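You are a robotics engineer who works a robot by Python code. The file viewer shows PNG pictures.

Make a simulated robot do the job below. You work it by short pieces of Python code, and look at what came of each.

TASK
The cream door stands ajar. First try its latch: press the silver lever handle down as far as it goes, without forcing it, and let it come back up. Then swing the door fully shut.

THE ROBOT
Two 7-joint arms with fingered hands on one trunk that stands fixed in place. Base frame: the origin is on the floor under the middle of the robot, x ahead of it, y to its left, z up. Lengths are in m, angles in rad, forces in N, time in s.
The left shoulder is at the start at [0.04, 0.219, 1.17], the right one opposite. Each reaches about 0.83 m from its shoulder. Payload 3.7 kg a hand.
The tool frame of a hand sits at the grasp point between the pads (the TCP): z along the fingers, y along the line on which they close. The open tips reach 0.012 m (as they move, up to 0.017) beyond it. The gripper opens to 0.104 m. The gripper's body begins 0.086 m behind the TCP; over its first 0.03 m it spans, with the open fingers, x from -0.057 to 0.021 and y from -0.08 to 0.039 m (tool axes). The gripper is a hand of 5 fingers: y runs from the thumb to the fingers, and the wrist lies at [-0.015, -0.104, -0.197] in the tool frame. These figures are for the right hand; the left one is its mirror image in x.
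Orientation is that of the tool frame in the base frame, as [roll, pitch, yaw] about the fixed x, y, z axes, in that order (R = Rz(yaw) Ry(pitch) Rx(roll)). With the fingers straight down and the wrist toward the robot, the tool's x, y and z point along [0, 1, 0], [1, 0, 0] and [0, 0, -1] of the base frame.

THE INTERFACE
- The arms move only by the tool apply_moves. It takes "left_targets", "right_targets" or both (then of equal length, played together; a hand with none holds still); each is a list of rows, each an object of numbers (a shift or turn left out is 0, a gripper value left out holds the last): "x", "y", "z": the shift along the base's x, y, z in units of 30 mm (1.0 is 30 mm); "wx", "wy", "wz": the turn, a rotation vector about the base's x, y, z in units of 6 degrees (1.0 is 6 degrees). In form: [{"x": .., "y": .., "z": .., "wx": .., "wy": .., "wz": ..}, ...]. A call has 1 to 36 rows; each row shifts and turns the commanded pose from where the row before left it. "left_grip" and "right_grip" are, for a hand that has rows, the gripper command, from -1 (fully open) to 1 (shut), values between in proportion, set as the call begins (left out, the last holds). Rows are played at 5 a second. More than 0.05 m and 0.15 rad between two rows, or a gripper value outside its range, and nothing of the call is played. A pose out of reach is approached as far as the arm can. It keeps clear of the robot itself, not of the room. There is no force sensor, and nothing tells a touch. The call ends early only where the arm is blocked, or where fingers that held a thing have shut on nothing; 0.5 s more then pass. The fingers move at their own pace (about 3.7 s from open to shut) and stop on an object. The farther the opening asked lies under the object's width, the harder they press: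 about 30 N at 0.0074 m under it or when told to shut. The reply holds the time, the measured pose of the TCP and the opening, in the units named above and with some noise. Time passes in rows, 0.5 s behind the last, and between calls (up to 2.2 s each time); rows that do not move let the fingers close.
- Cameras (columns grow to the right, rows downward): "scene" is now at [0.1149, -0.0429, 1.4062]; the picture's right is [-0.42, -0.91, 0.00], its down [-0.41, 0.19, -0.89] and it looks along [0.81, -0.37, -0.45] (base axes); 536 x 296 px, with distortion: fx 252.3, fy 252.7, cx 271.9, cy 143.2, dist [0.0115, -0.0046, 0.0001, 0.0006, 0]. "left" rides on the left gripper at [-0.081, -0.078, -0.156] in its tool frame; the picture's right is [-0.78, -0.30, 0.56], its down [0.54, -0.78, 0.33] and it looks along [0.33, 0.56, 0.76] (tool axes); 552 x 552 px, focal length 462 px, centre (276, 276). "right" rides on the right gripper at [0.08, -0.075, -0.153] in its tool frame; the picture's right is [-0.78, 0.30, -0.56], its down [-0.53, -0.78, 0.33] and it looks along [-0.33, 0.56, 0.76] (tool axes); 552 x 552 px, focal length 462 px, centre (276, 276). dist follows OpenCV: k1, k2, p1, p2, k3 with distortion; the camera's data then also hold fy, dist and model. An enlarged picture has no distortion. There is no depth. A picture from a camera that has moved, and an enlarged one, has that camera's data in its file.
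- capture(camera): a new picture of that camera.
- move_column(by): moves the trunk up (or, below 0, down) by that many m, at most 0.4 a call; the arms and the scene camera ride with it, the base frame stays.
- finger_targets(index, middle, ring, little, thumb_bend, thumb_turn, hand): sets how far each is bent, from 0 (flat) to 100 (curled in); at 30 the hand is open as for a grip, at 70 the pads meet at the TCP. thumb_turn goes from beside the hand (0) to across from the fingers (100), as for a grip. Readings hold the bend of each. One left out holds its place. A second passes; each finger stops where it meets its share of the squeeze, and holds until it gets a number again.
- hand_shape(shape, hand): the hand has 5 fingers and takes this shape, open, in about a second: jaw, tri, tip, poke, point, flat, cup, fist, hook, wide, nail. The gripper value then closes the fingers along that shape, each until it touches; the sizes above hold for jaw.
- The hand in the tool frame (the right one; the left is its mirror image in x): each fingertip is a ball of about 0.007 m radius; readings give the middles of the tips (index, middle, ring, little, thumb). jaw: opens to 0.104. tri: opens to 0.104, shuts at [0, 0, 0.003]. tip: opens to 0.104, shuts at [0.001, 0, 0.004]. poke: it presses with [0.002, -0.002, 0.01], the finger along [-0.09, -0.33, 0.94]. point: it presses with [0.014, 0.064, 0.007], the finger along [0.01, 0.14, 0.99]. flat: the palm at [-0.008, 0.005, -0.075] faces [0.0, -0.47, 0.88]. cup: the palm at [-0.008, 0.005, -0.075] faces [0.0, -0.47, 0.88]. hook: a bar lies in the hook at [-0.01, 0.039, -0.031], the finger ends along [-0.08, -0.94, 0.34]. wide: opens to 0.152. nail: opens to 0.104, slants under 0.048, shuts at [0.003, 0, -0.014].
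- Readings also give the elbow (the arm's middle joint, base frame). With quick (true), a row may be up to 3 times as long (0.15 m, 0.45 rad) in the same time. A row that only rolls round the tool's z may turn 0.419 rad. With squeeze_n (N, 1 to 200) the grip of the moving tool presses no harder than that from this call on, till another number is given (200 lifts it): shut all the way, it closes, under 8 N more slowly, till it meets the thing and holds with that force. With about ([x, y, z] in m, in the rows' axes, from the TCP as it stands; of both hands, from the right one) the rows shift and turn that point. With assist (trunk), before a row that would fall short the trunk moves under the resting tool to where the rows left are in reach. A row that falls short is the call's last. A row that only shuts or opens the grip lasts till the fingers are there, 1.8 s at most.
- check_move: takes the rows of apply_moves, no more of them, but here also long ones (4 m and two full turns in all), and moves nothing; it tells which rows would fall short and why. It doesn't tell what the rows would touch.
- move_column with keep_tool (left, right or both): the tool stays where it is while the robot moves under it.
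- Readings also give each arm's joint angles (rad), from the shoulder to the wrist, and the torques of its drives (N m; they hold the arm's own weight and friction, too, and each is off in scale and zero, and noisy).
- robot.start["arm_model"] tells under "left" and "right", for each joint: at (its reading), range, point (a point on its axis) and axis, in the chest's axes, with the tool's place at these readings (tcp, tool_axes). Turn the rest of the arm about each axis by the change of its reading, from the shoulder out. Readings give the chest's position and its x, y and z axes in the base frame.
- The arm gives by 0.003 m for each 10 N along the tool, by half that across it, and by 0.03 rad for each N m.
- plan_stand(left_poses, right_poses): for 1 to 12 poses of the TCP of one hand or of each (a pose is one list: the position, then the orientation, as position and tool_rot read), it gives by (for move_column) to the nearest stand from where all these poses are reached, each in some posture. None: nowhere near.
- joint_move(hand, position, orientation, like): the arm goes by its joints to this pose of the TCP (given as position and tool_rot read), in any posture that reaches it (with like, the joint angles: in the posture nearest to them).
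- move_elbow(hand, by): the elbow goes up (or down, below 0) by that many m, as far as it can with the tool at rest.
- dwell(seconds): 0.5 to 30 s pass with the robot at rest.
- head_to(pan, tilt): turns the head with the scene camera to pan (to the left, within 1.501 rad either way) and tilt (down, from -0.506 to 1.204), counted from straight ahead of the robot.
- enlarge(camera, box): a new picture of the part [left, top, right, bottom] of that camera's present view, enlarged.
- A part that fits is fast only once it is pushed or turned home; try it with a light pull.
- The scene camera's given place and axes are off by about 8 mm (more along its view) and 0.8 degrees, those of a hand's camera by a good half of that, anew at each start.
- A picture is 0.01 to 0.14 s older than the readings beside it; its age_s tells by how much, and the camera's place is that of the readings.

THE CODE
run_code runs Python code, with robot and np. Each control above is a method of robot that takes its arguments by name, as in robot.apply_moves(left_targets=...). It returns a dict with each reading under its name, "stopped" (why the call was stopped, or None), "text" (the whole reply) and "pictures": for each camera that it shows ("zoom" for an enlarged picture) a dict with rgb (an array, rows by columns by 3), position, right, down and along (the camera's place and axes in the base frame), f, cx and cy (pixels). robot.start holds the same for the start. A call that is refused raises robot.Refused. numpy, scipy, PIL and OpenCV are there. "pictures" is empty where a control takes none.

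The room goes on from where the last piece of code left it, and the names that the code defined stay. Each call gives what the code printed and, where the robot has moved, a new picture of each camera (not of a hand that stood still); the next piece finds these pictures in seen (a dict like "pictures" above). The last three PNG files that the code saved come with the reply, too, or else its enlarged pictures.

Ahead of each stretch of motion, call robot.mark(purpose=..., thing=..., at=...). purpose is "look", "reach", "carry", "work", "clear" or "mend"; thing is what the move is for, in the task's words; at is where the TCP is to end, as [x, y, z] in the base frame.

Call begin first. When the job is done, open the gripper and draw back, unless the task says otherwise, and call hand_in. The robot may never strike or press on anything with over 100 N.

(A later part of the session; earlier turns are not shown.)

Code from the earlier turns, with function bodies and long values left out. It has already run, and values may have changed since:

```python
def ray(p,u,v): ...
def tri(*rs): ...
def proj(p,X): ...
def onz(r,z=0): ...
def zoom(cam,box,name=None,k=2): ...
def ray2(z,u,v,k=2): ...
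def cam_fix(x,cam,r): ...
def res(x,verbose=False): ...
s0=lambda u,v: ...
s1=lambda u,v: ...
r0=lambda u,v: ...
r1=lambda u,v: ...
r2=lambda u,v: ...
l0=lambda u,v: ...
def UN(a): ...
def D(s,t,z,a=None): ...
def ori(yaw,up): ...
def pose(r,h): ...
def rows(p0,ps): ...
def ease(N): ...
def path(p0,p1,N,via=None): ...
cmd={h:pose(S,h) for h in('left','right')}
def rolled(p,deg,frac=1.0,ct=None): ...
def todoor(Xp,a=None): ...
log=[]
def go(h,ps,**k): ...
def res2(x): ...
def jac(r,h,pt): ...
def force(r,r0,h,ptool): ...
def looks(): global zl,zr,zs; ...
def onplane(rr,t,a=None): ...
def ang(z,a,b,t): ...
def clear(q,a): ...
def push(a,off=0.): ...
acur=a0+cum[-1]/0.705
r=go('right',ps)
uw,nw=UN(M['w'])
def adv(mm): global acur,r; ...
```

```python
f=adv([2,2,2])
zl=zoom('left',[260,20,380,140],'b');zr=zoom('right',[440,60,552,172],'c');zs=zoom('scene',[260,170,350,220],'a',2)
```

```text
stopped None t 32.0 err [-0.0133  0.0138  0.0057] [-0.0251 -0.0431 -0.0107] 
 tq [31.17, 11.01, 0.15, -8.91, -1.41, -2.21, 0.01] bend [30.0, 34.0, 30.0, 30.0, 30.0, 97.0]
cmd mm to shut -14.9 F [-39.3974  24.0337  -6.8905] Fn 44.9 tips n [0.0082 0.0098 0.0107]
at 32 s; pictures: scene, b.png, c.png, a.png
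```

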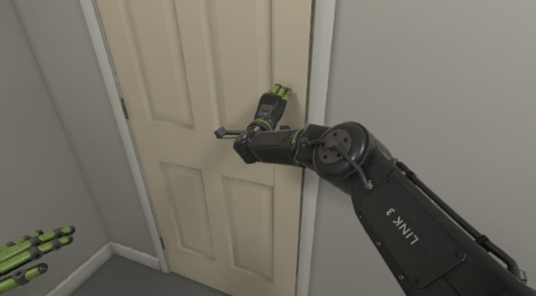

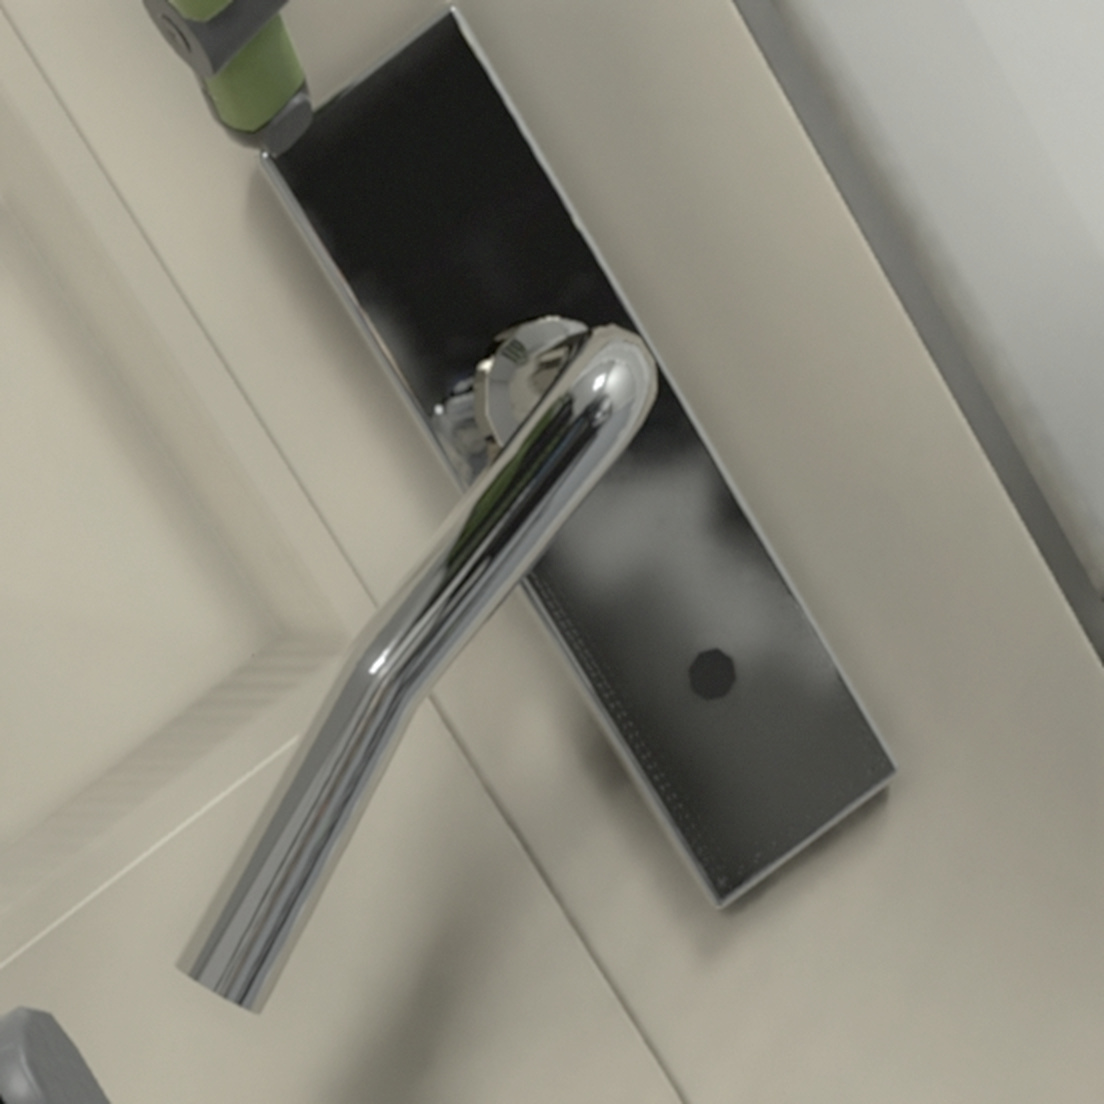

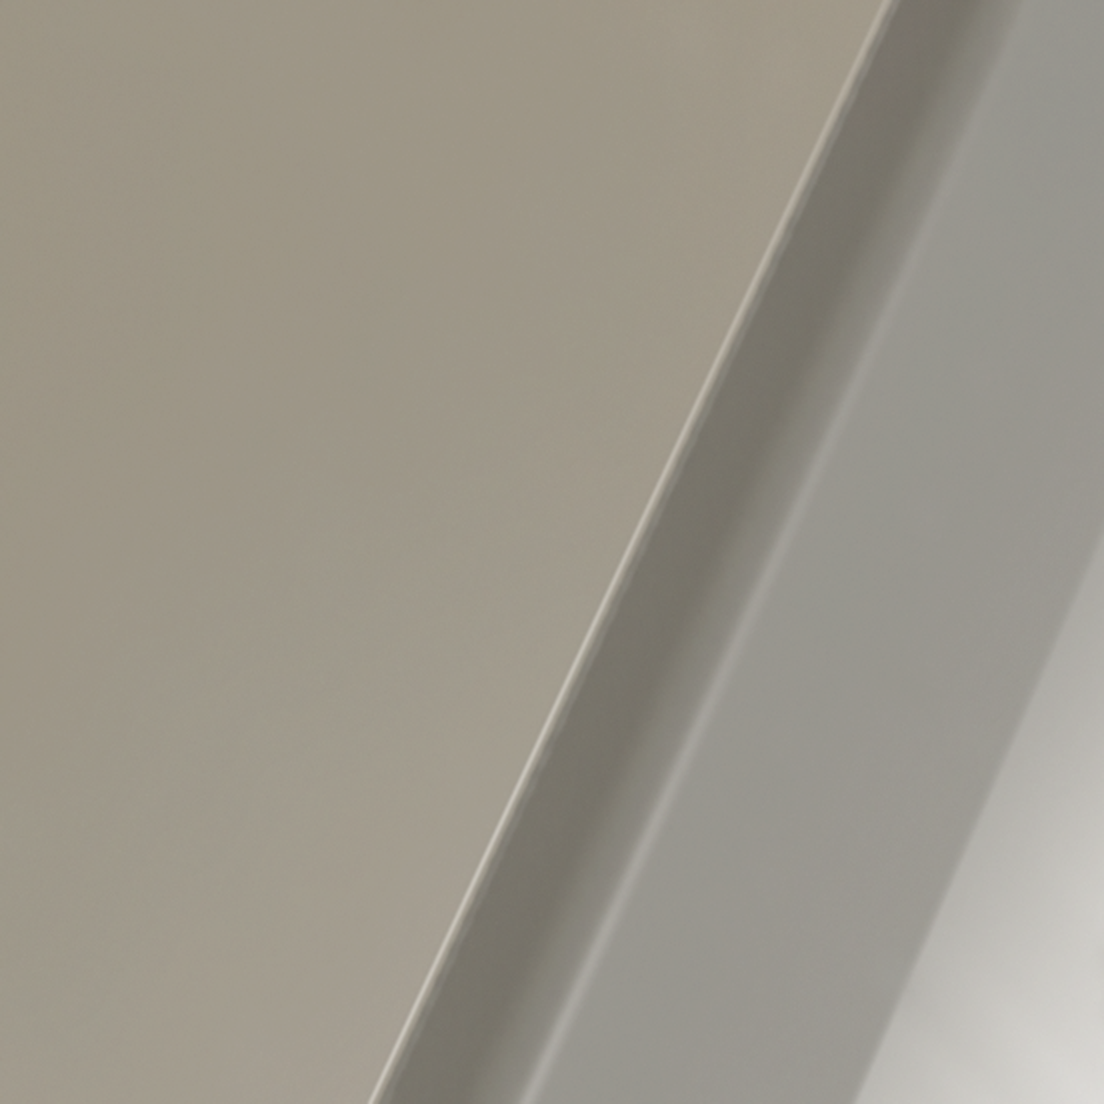

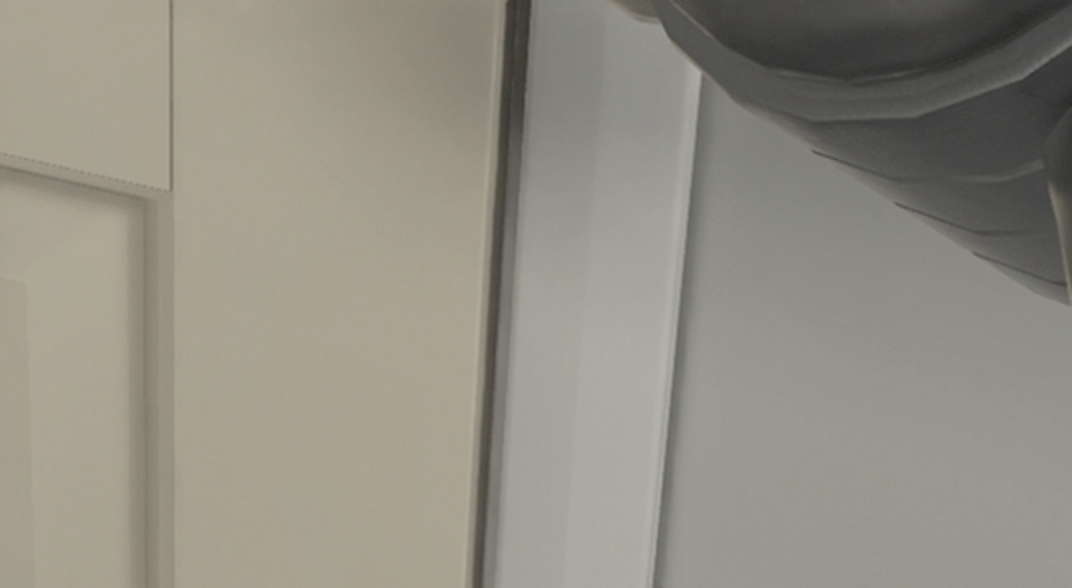

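```python
print(robot.check_move(right_targets=rows(cmd['right'],[push(acur+k/705) for k in (3,6,9,12,15)]))['text'])
f=adv([2,2,2])
zl=zoom('left',[260,20,380,140],'b');zr=zoom('right',[440,60,552,172],'c');zs=zoom('scene',[260,170,350,220],'a',2)
```

```text
every row is in reach
right fingertips at the last pose, as now bent (base frame): [[0.828, -0.4, 1.192], [0.814, -0.411, 1.187], [0.803, -0.422, 1.194], [0.778, -0.42, 1.199], [0.788, -0.369, 1.085]]
stopped None t 33.1 err [-0.0078  0.0136  0.0054] [-0.0334 -0.0432 -0.0016] 
 tq [30.26, 12.6, -0.18, -7.75, -0.09, -1.0, -0.09] bend [30.0, 24.0, 30.0, 30.0, 29.0, 97.0]
cmd mm to shut -20.9 F [-31.1828  24.301   -3.8156] Fn 39.2 tips n [-0.0015 -0.0026  0.0007]
at 33 s; pictures: scene, right, b.png, c.png, a.png
```

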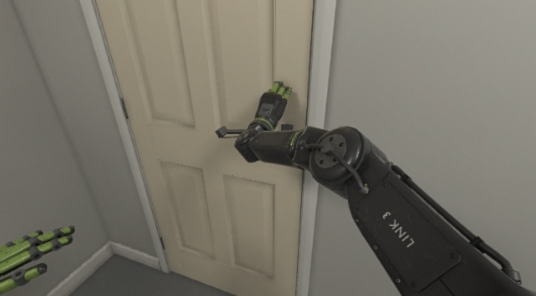

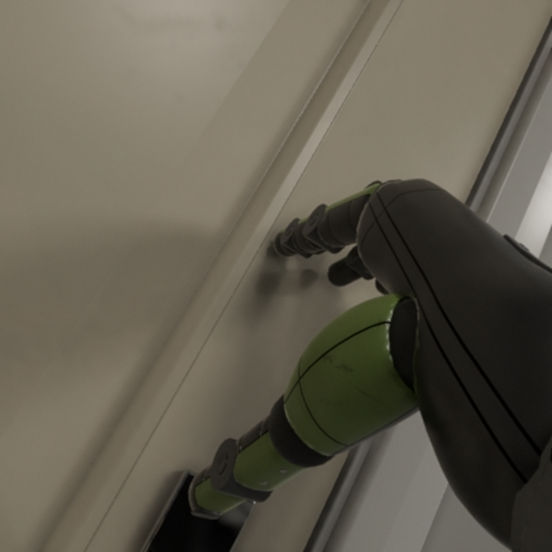

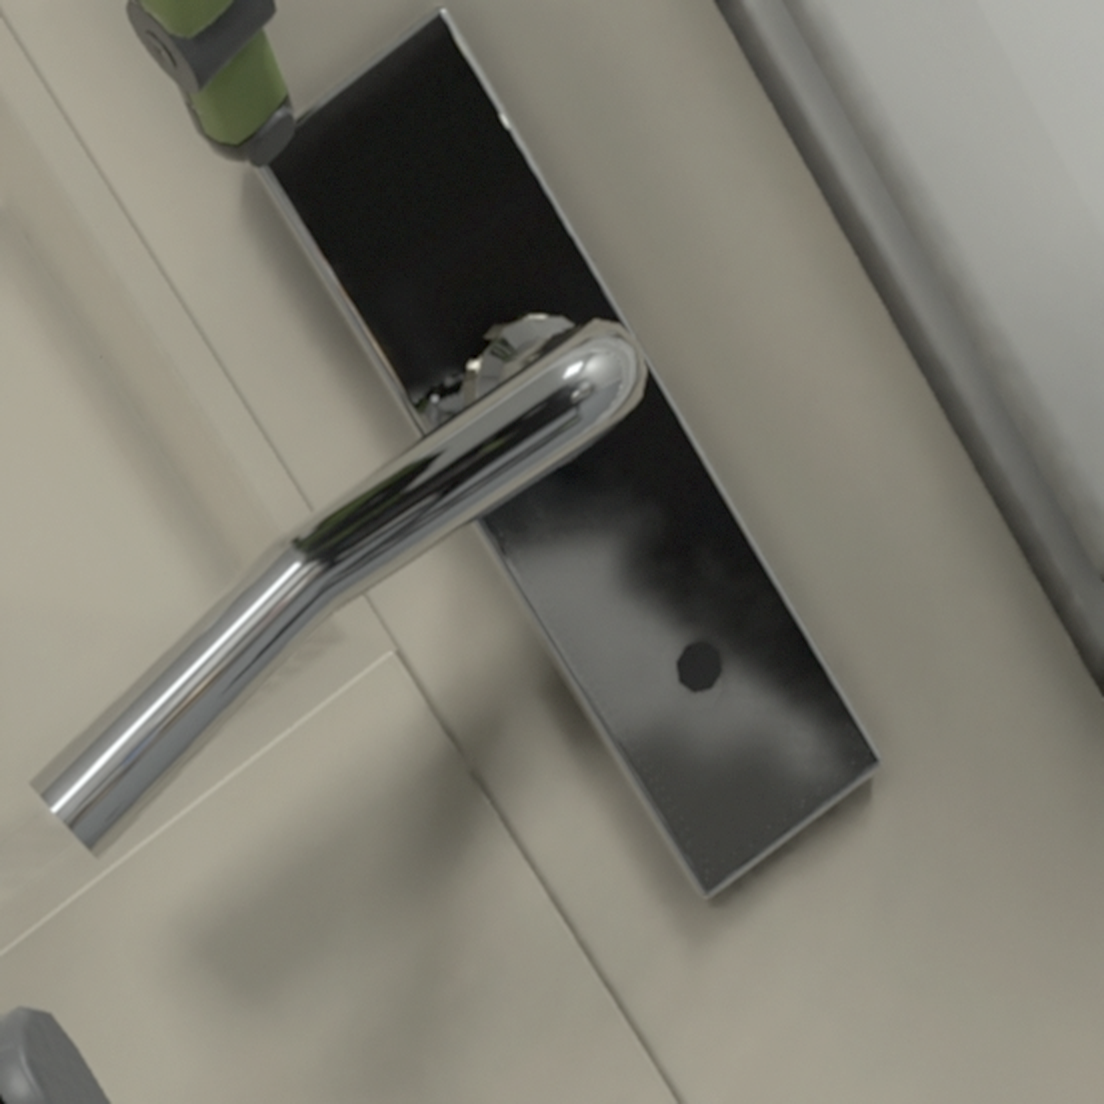

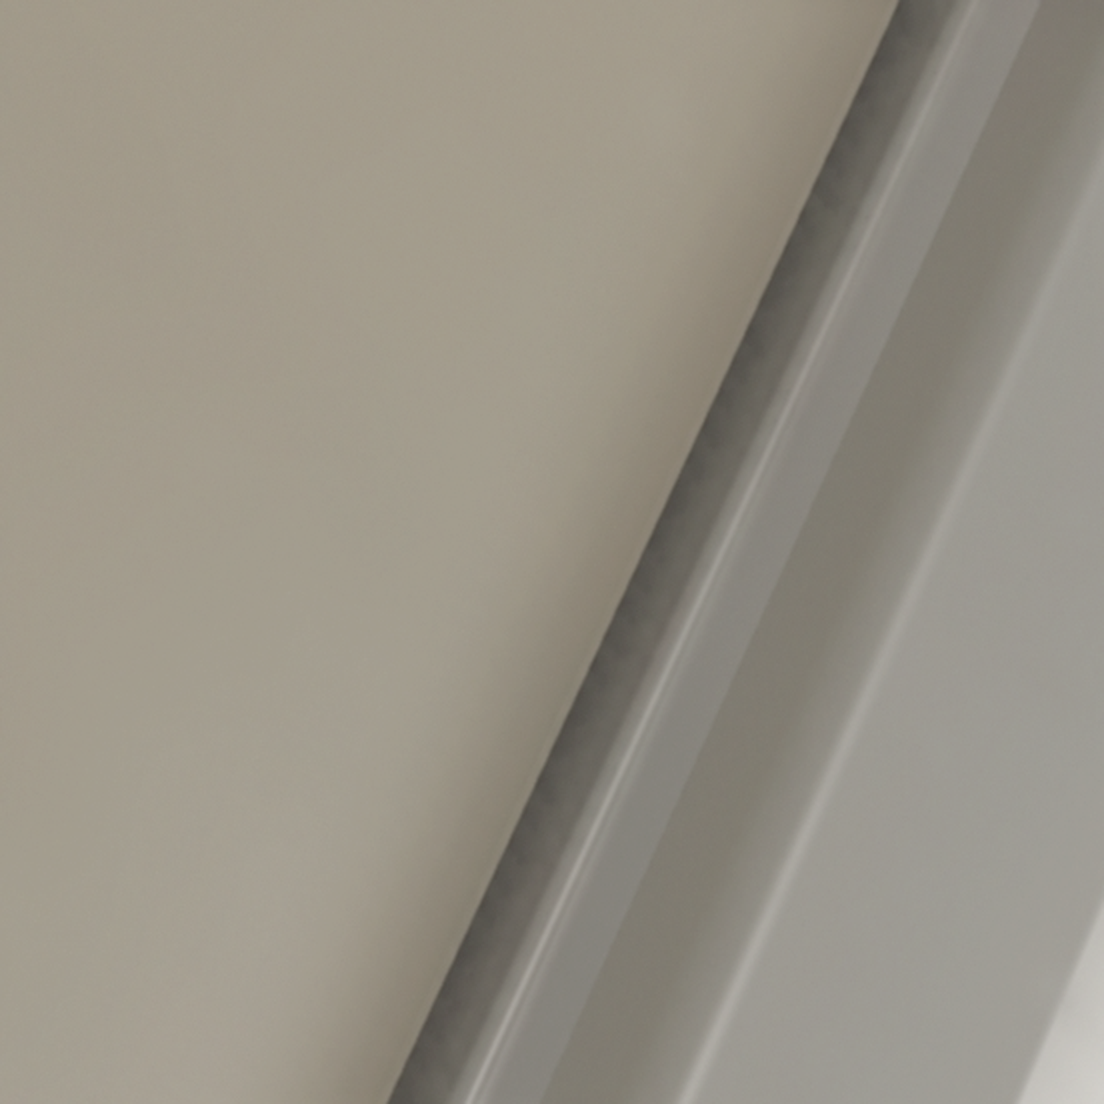

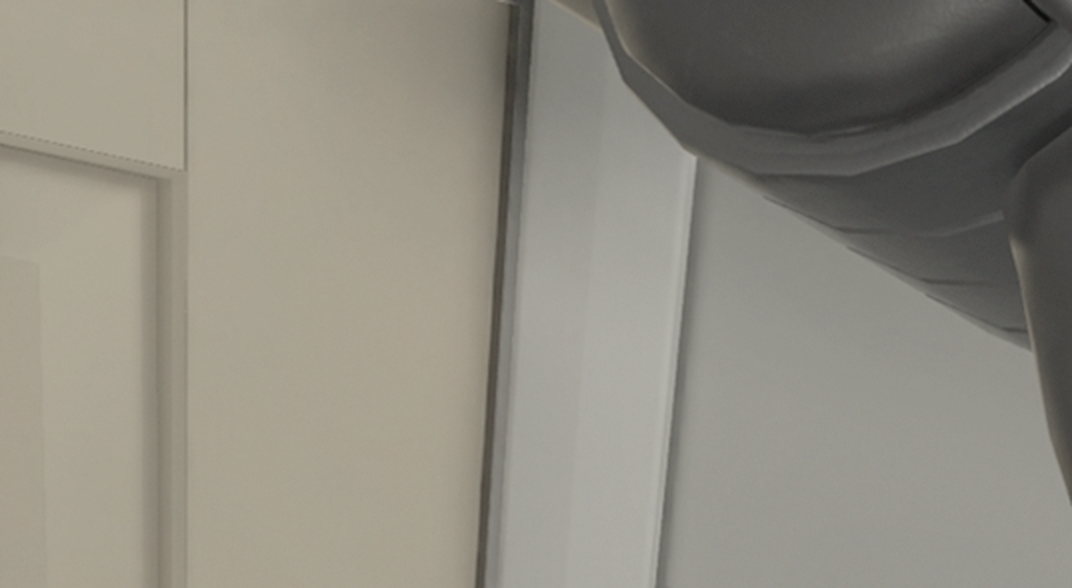

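```python
end=(np.array([0.62,-0.25,1.14]),cmd['right'][1])
ps=path(cmd['right'],end,10,via=[cmd['right'][0]+0.09*nw])
ck=robot.check_move(right_targets=rows(cmd['right'],ps))['text'];print(ck);assert 'every row' in ck
robot.mark(purpose='clear',thing='cream door',at=end[0].tolist())
r=go('right',ps);print(r['text'])
zl=zoom('left',[260,20,380,140],'b');zr=zoom('right',[276,0,552,276],'c');zs=zoom('scene',[260,20,350,70],'a',2)
```

```text
every row is in reach
right fingertips at the last pose, as now bent (base frame): [[0.642, -0.264, 1.194], [0.633, -0.275, 1.204], [0.617, -0.286, 1.196], [0.593, -0.284, 1.201], [0.602, -0.233, 1.087]]
stopped None t 35.6 err [-0.0023 -0.0004  0.0026] [-0.0001 -0.0001  0.0016] 
 tq [20.37, -0.56, 2.57, -2.29, -1.04, 0.91, -0.13] bend [30.0, 30.0, 30.0, 30.0, 29.0, 97.0]
t: 35.6
left_position: [0.5075, 0.2099, 0.9915]
left_tool_rot: [2.591, 0.072, 0.528]
left_finger_gap: 0.096
left_shape: flat
left_bend: [0.0, 0.0, 2.0, 0.0, 32.0, 0.0]
left_fingertips: [[-0.0113, 0.0965, -0.0239], [0.0107, 0.1058, -0.0202], [0.0313, 0.0943, -0.0204], [0.0552, 0.0761, -0.0363], [-0.0413, 0.0568, -0.047]]
left_joint angles: [0.848, 1.136, -0.841, 1.721, 2.183, -0.759, -0.897]
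left_joint torques: [10.7, 8.03, 7.55, 2.58, 0.77, 0.57, -0.08]
left_elbow: [0.1582, 0.5001, 1.0823]
right_position: [0.6177, -0.2504, 1.1426]
right_tool_rot: [2.007, 0.0, 0.787]
right_finger_gap: 0.099
right_shape: jaw
right_bend: [30.0, 30.0, 30.0, 30.0, 29.0, 97.0]
right_fingertips: [[0.0063, 0.0586, 0.0026], [-0.01, 0.0604, 0.004], [-0.0265, 0.0593, 0.0001], [-0.0428, 0.0571, -0.0191], [0.0003, -0.0591, 0.0019]]
right_joint angles: [2.068, 0.312, -2.386, 1.738, -2.679, 1.916, -0.946]
right_joint torques: [20.37, -0.56, 2.57, -2.29, -1.04, 0.91, -0.13]
right_elbow: [0.3169, -0.3048, 1.3005]
right joints allow a turn about the tool's z of: [4.538, -1.745]
trunk travel left (down, up): [-0.407, 0.064]
chest position: [0.0019, 0.0019, 1.1698]
chest axes: [[1.0, 0.0, -0.0023], [0.0, 1.0, -0.0011], [0.0023, 0.0011, 1.0]]
head pan, tilt: [-0.431, 0.468]
at 36 s; pictures: scene, right, b.png, c.png, a.png
```

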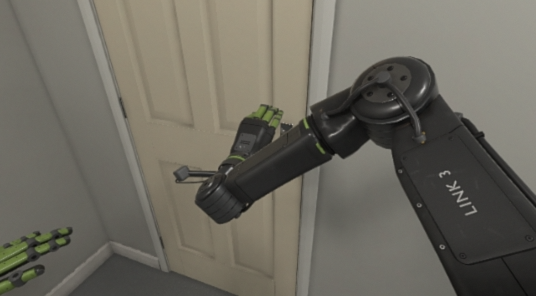

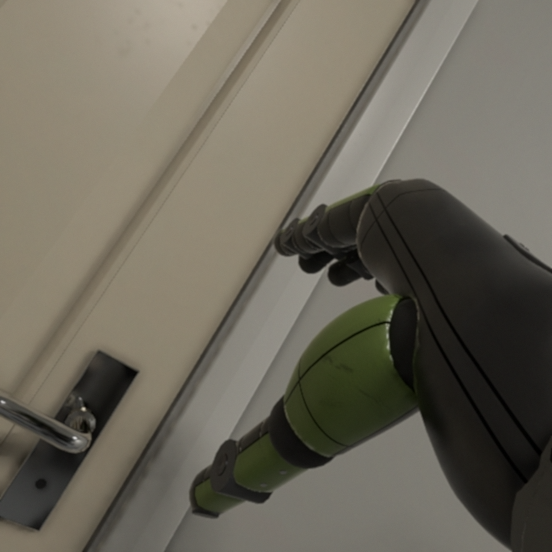

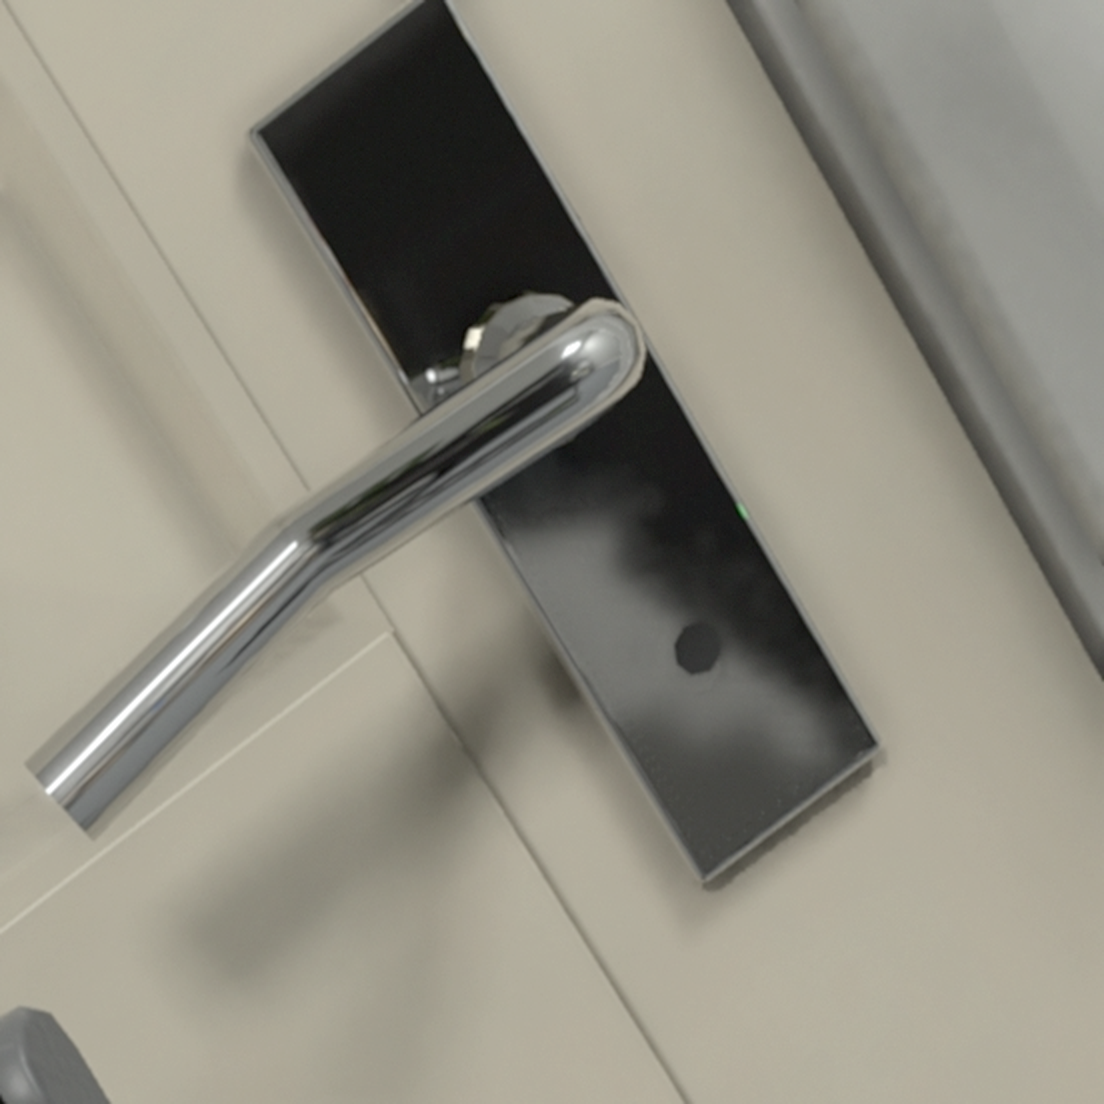

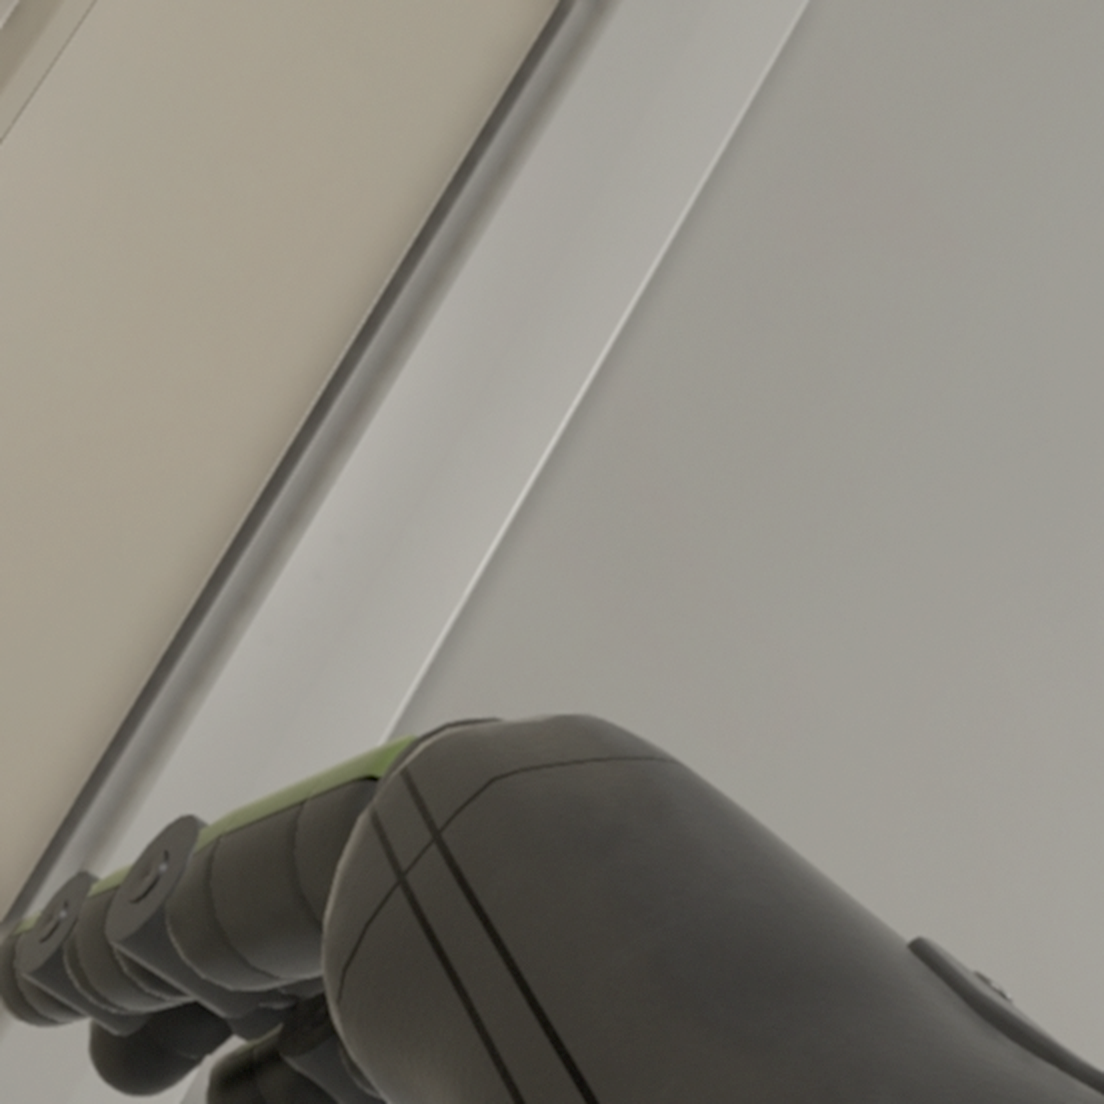

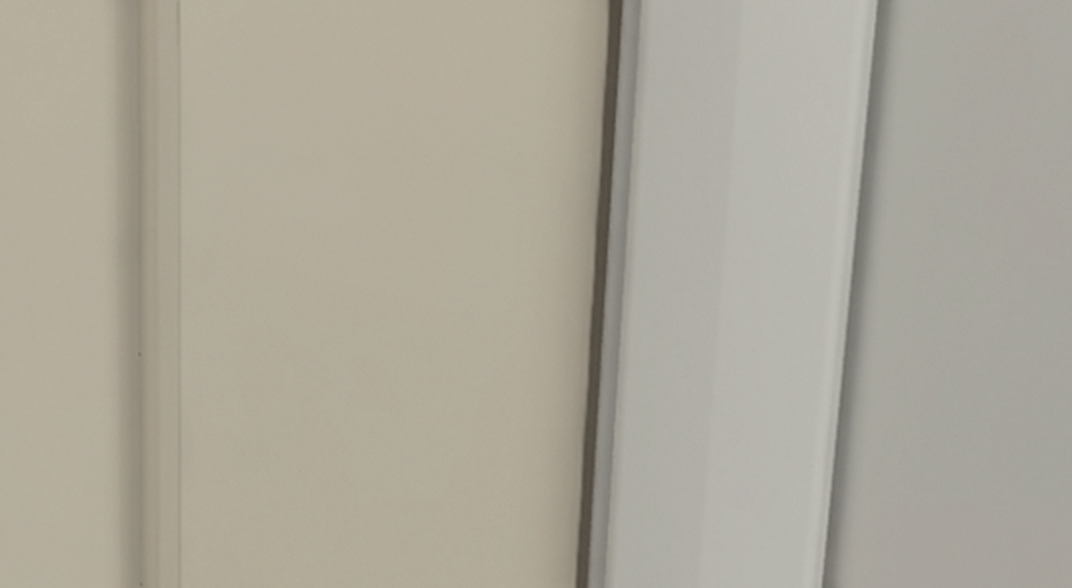

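Request:
hand_in()

```text
Handed in.
```

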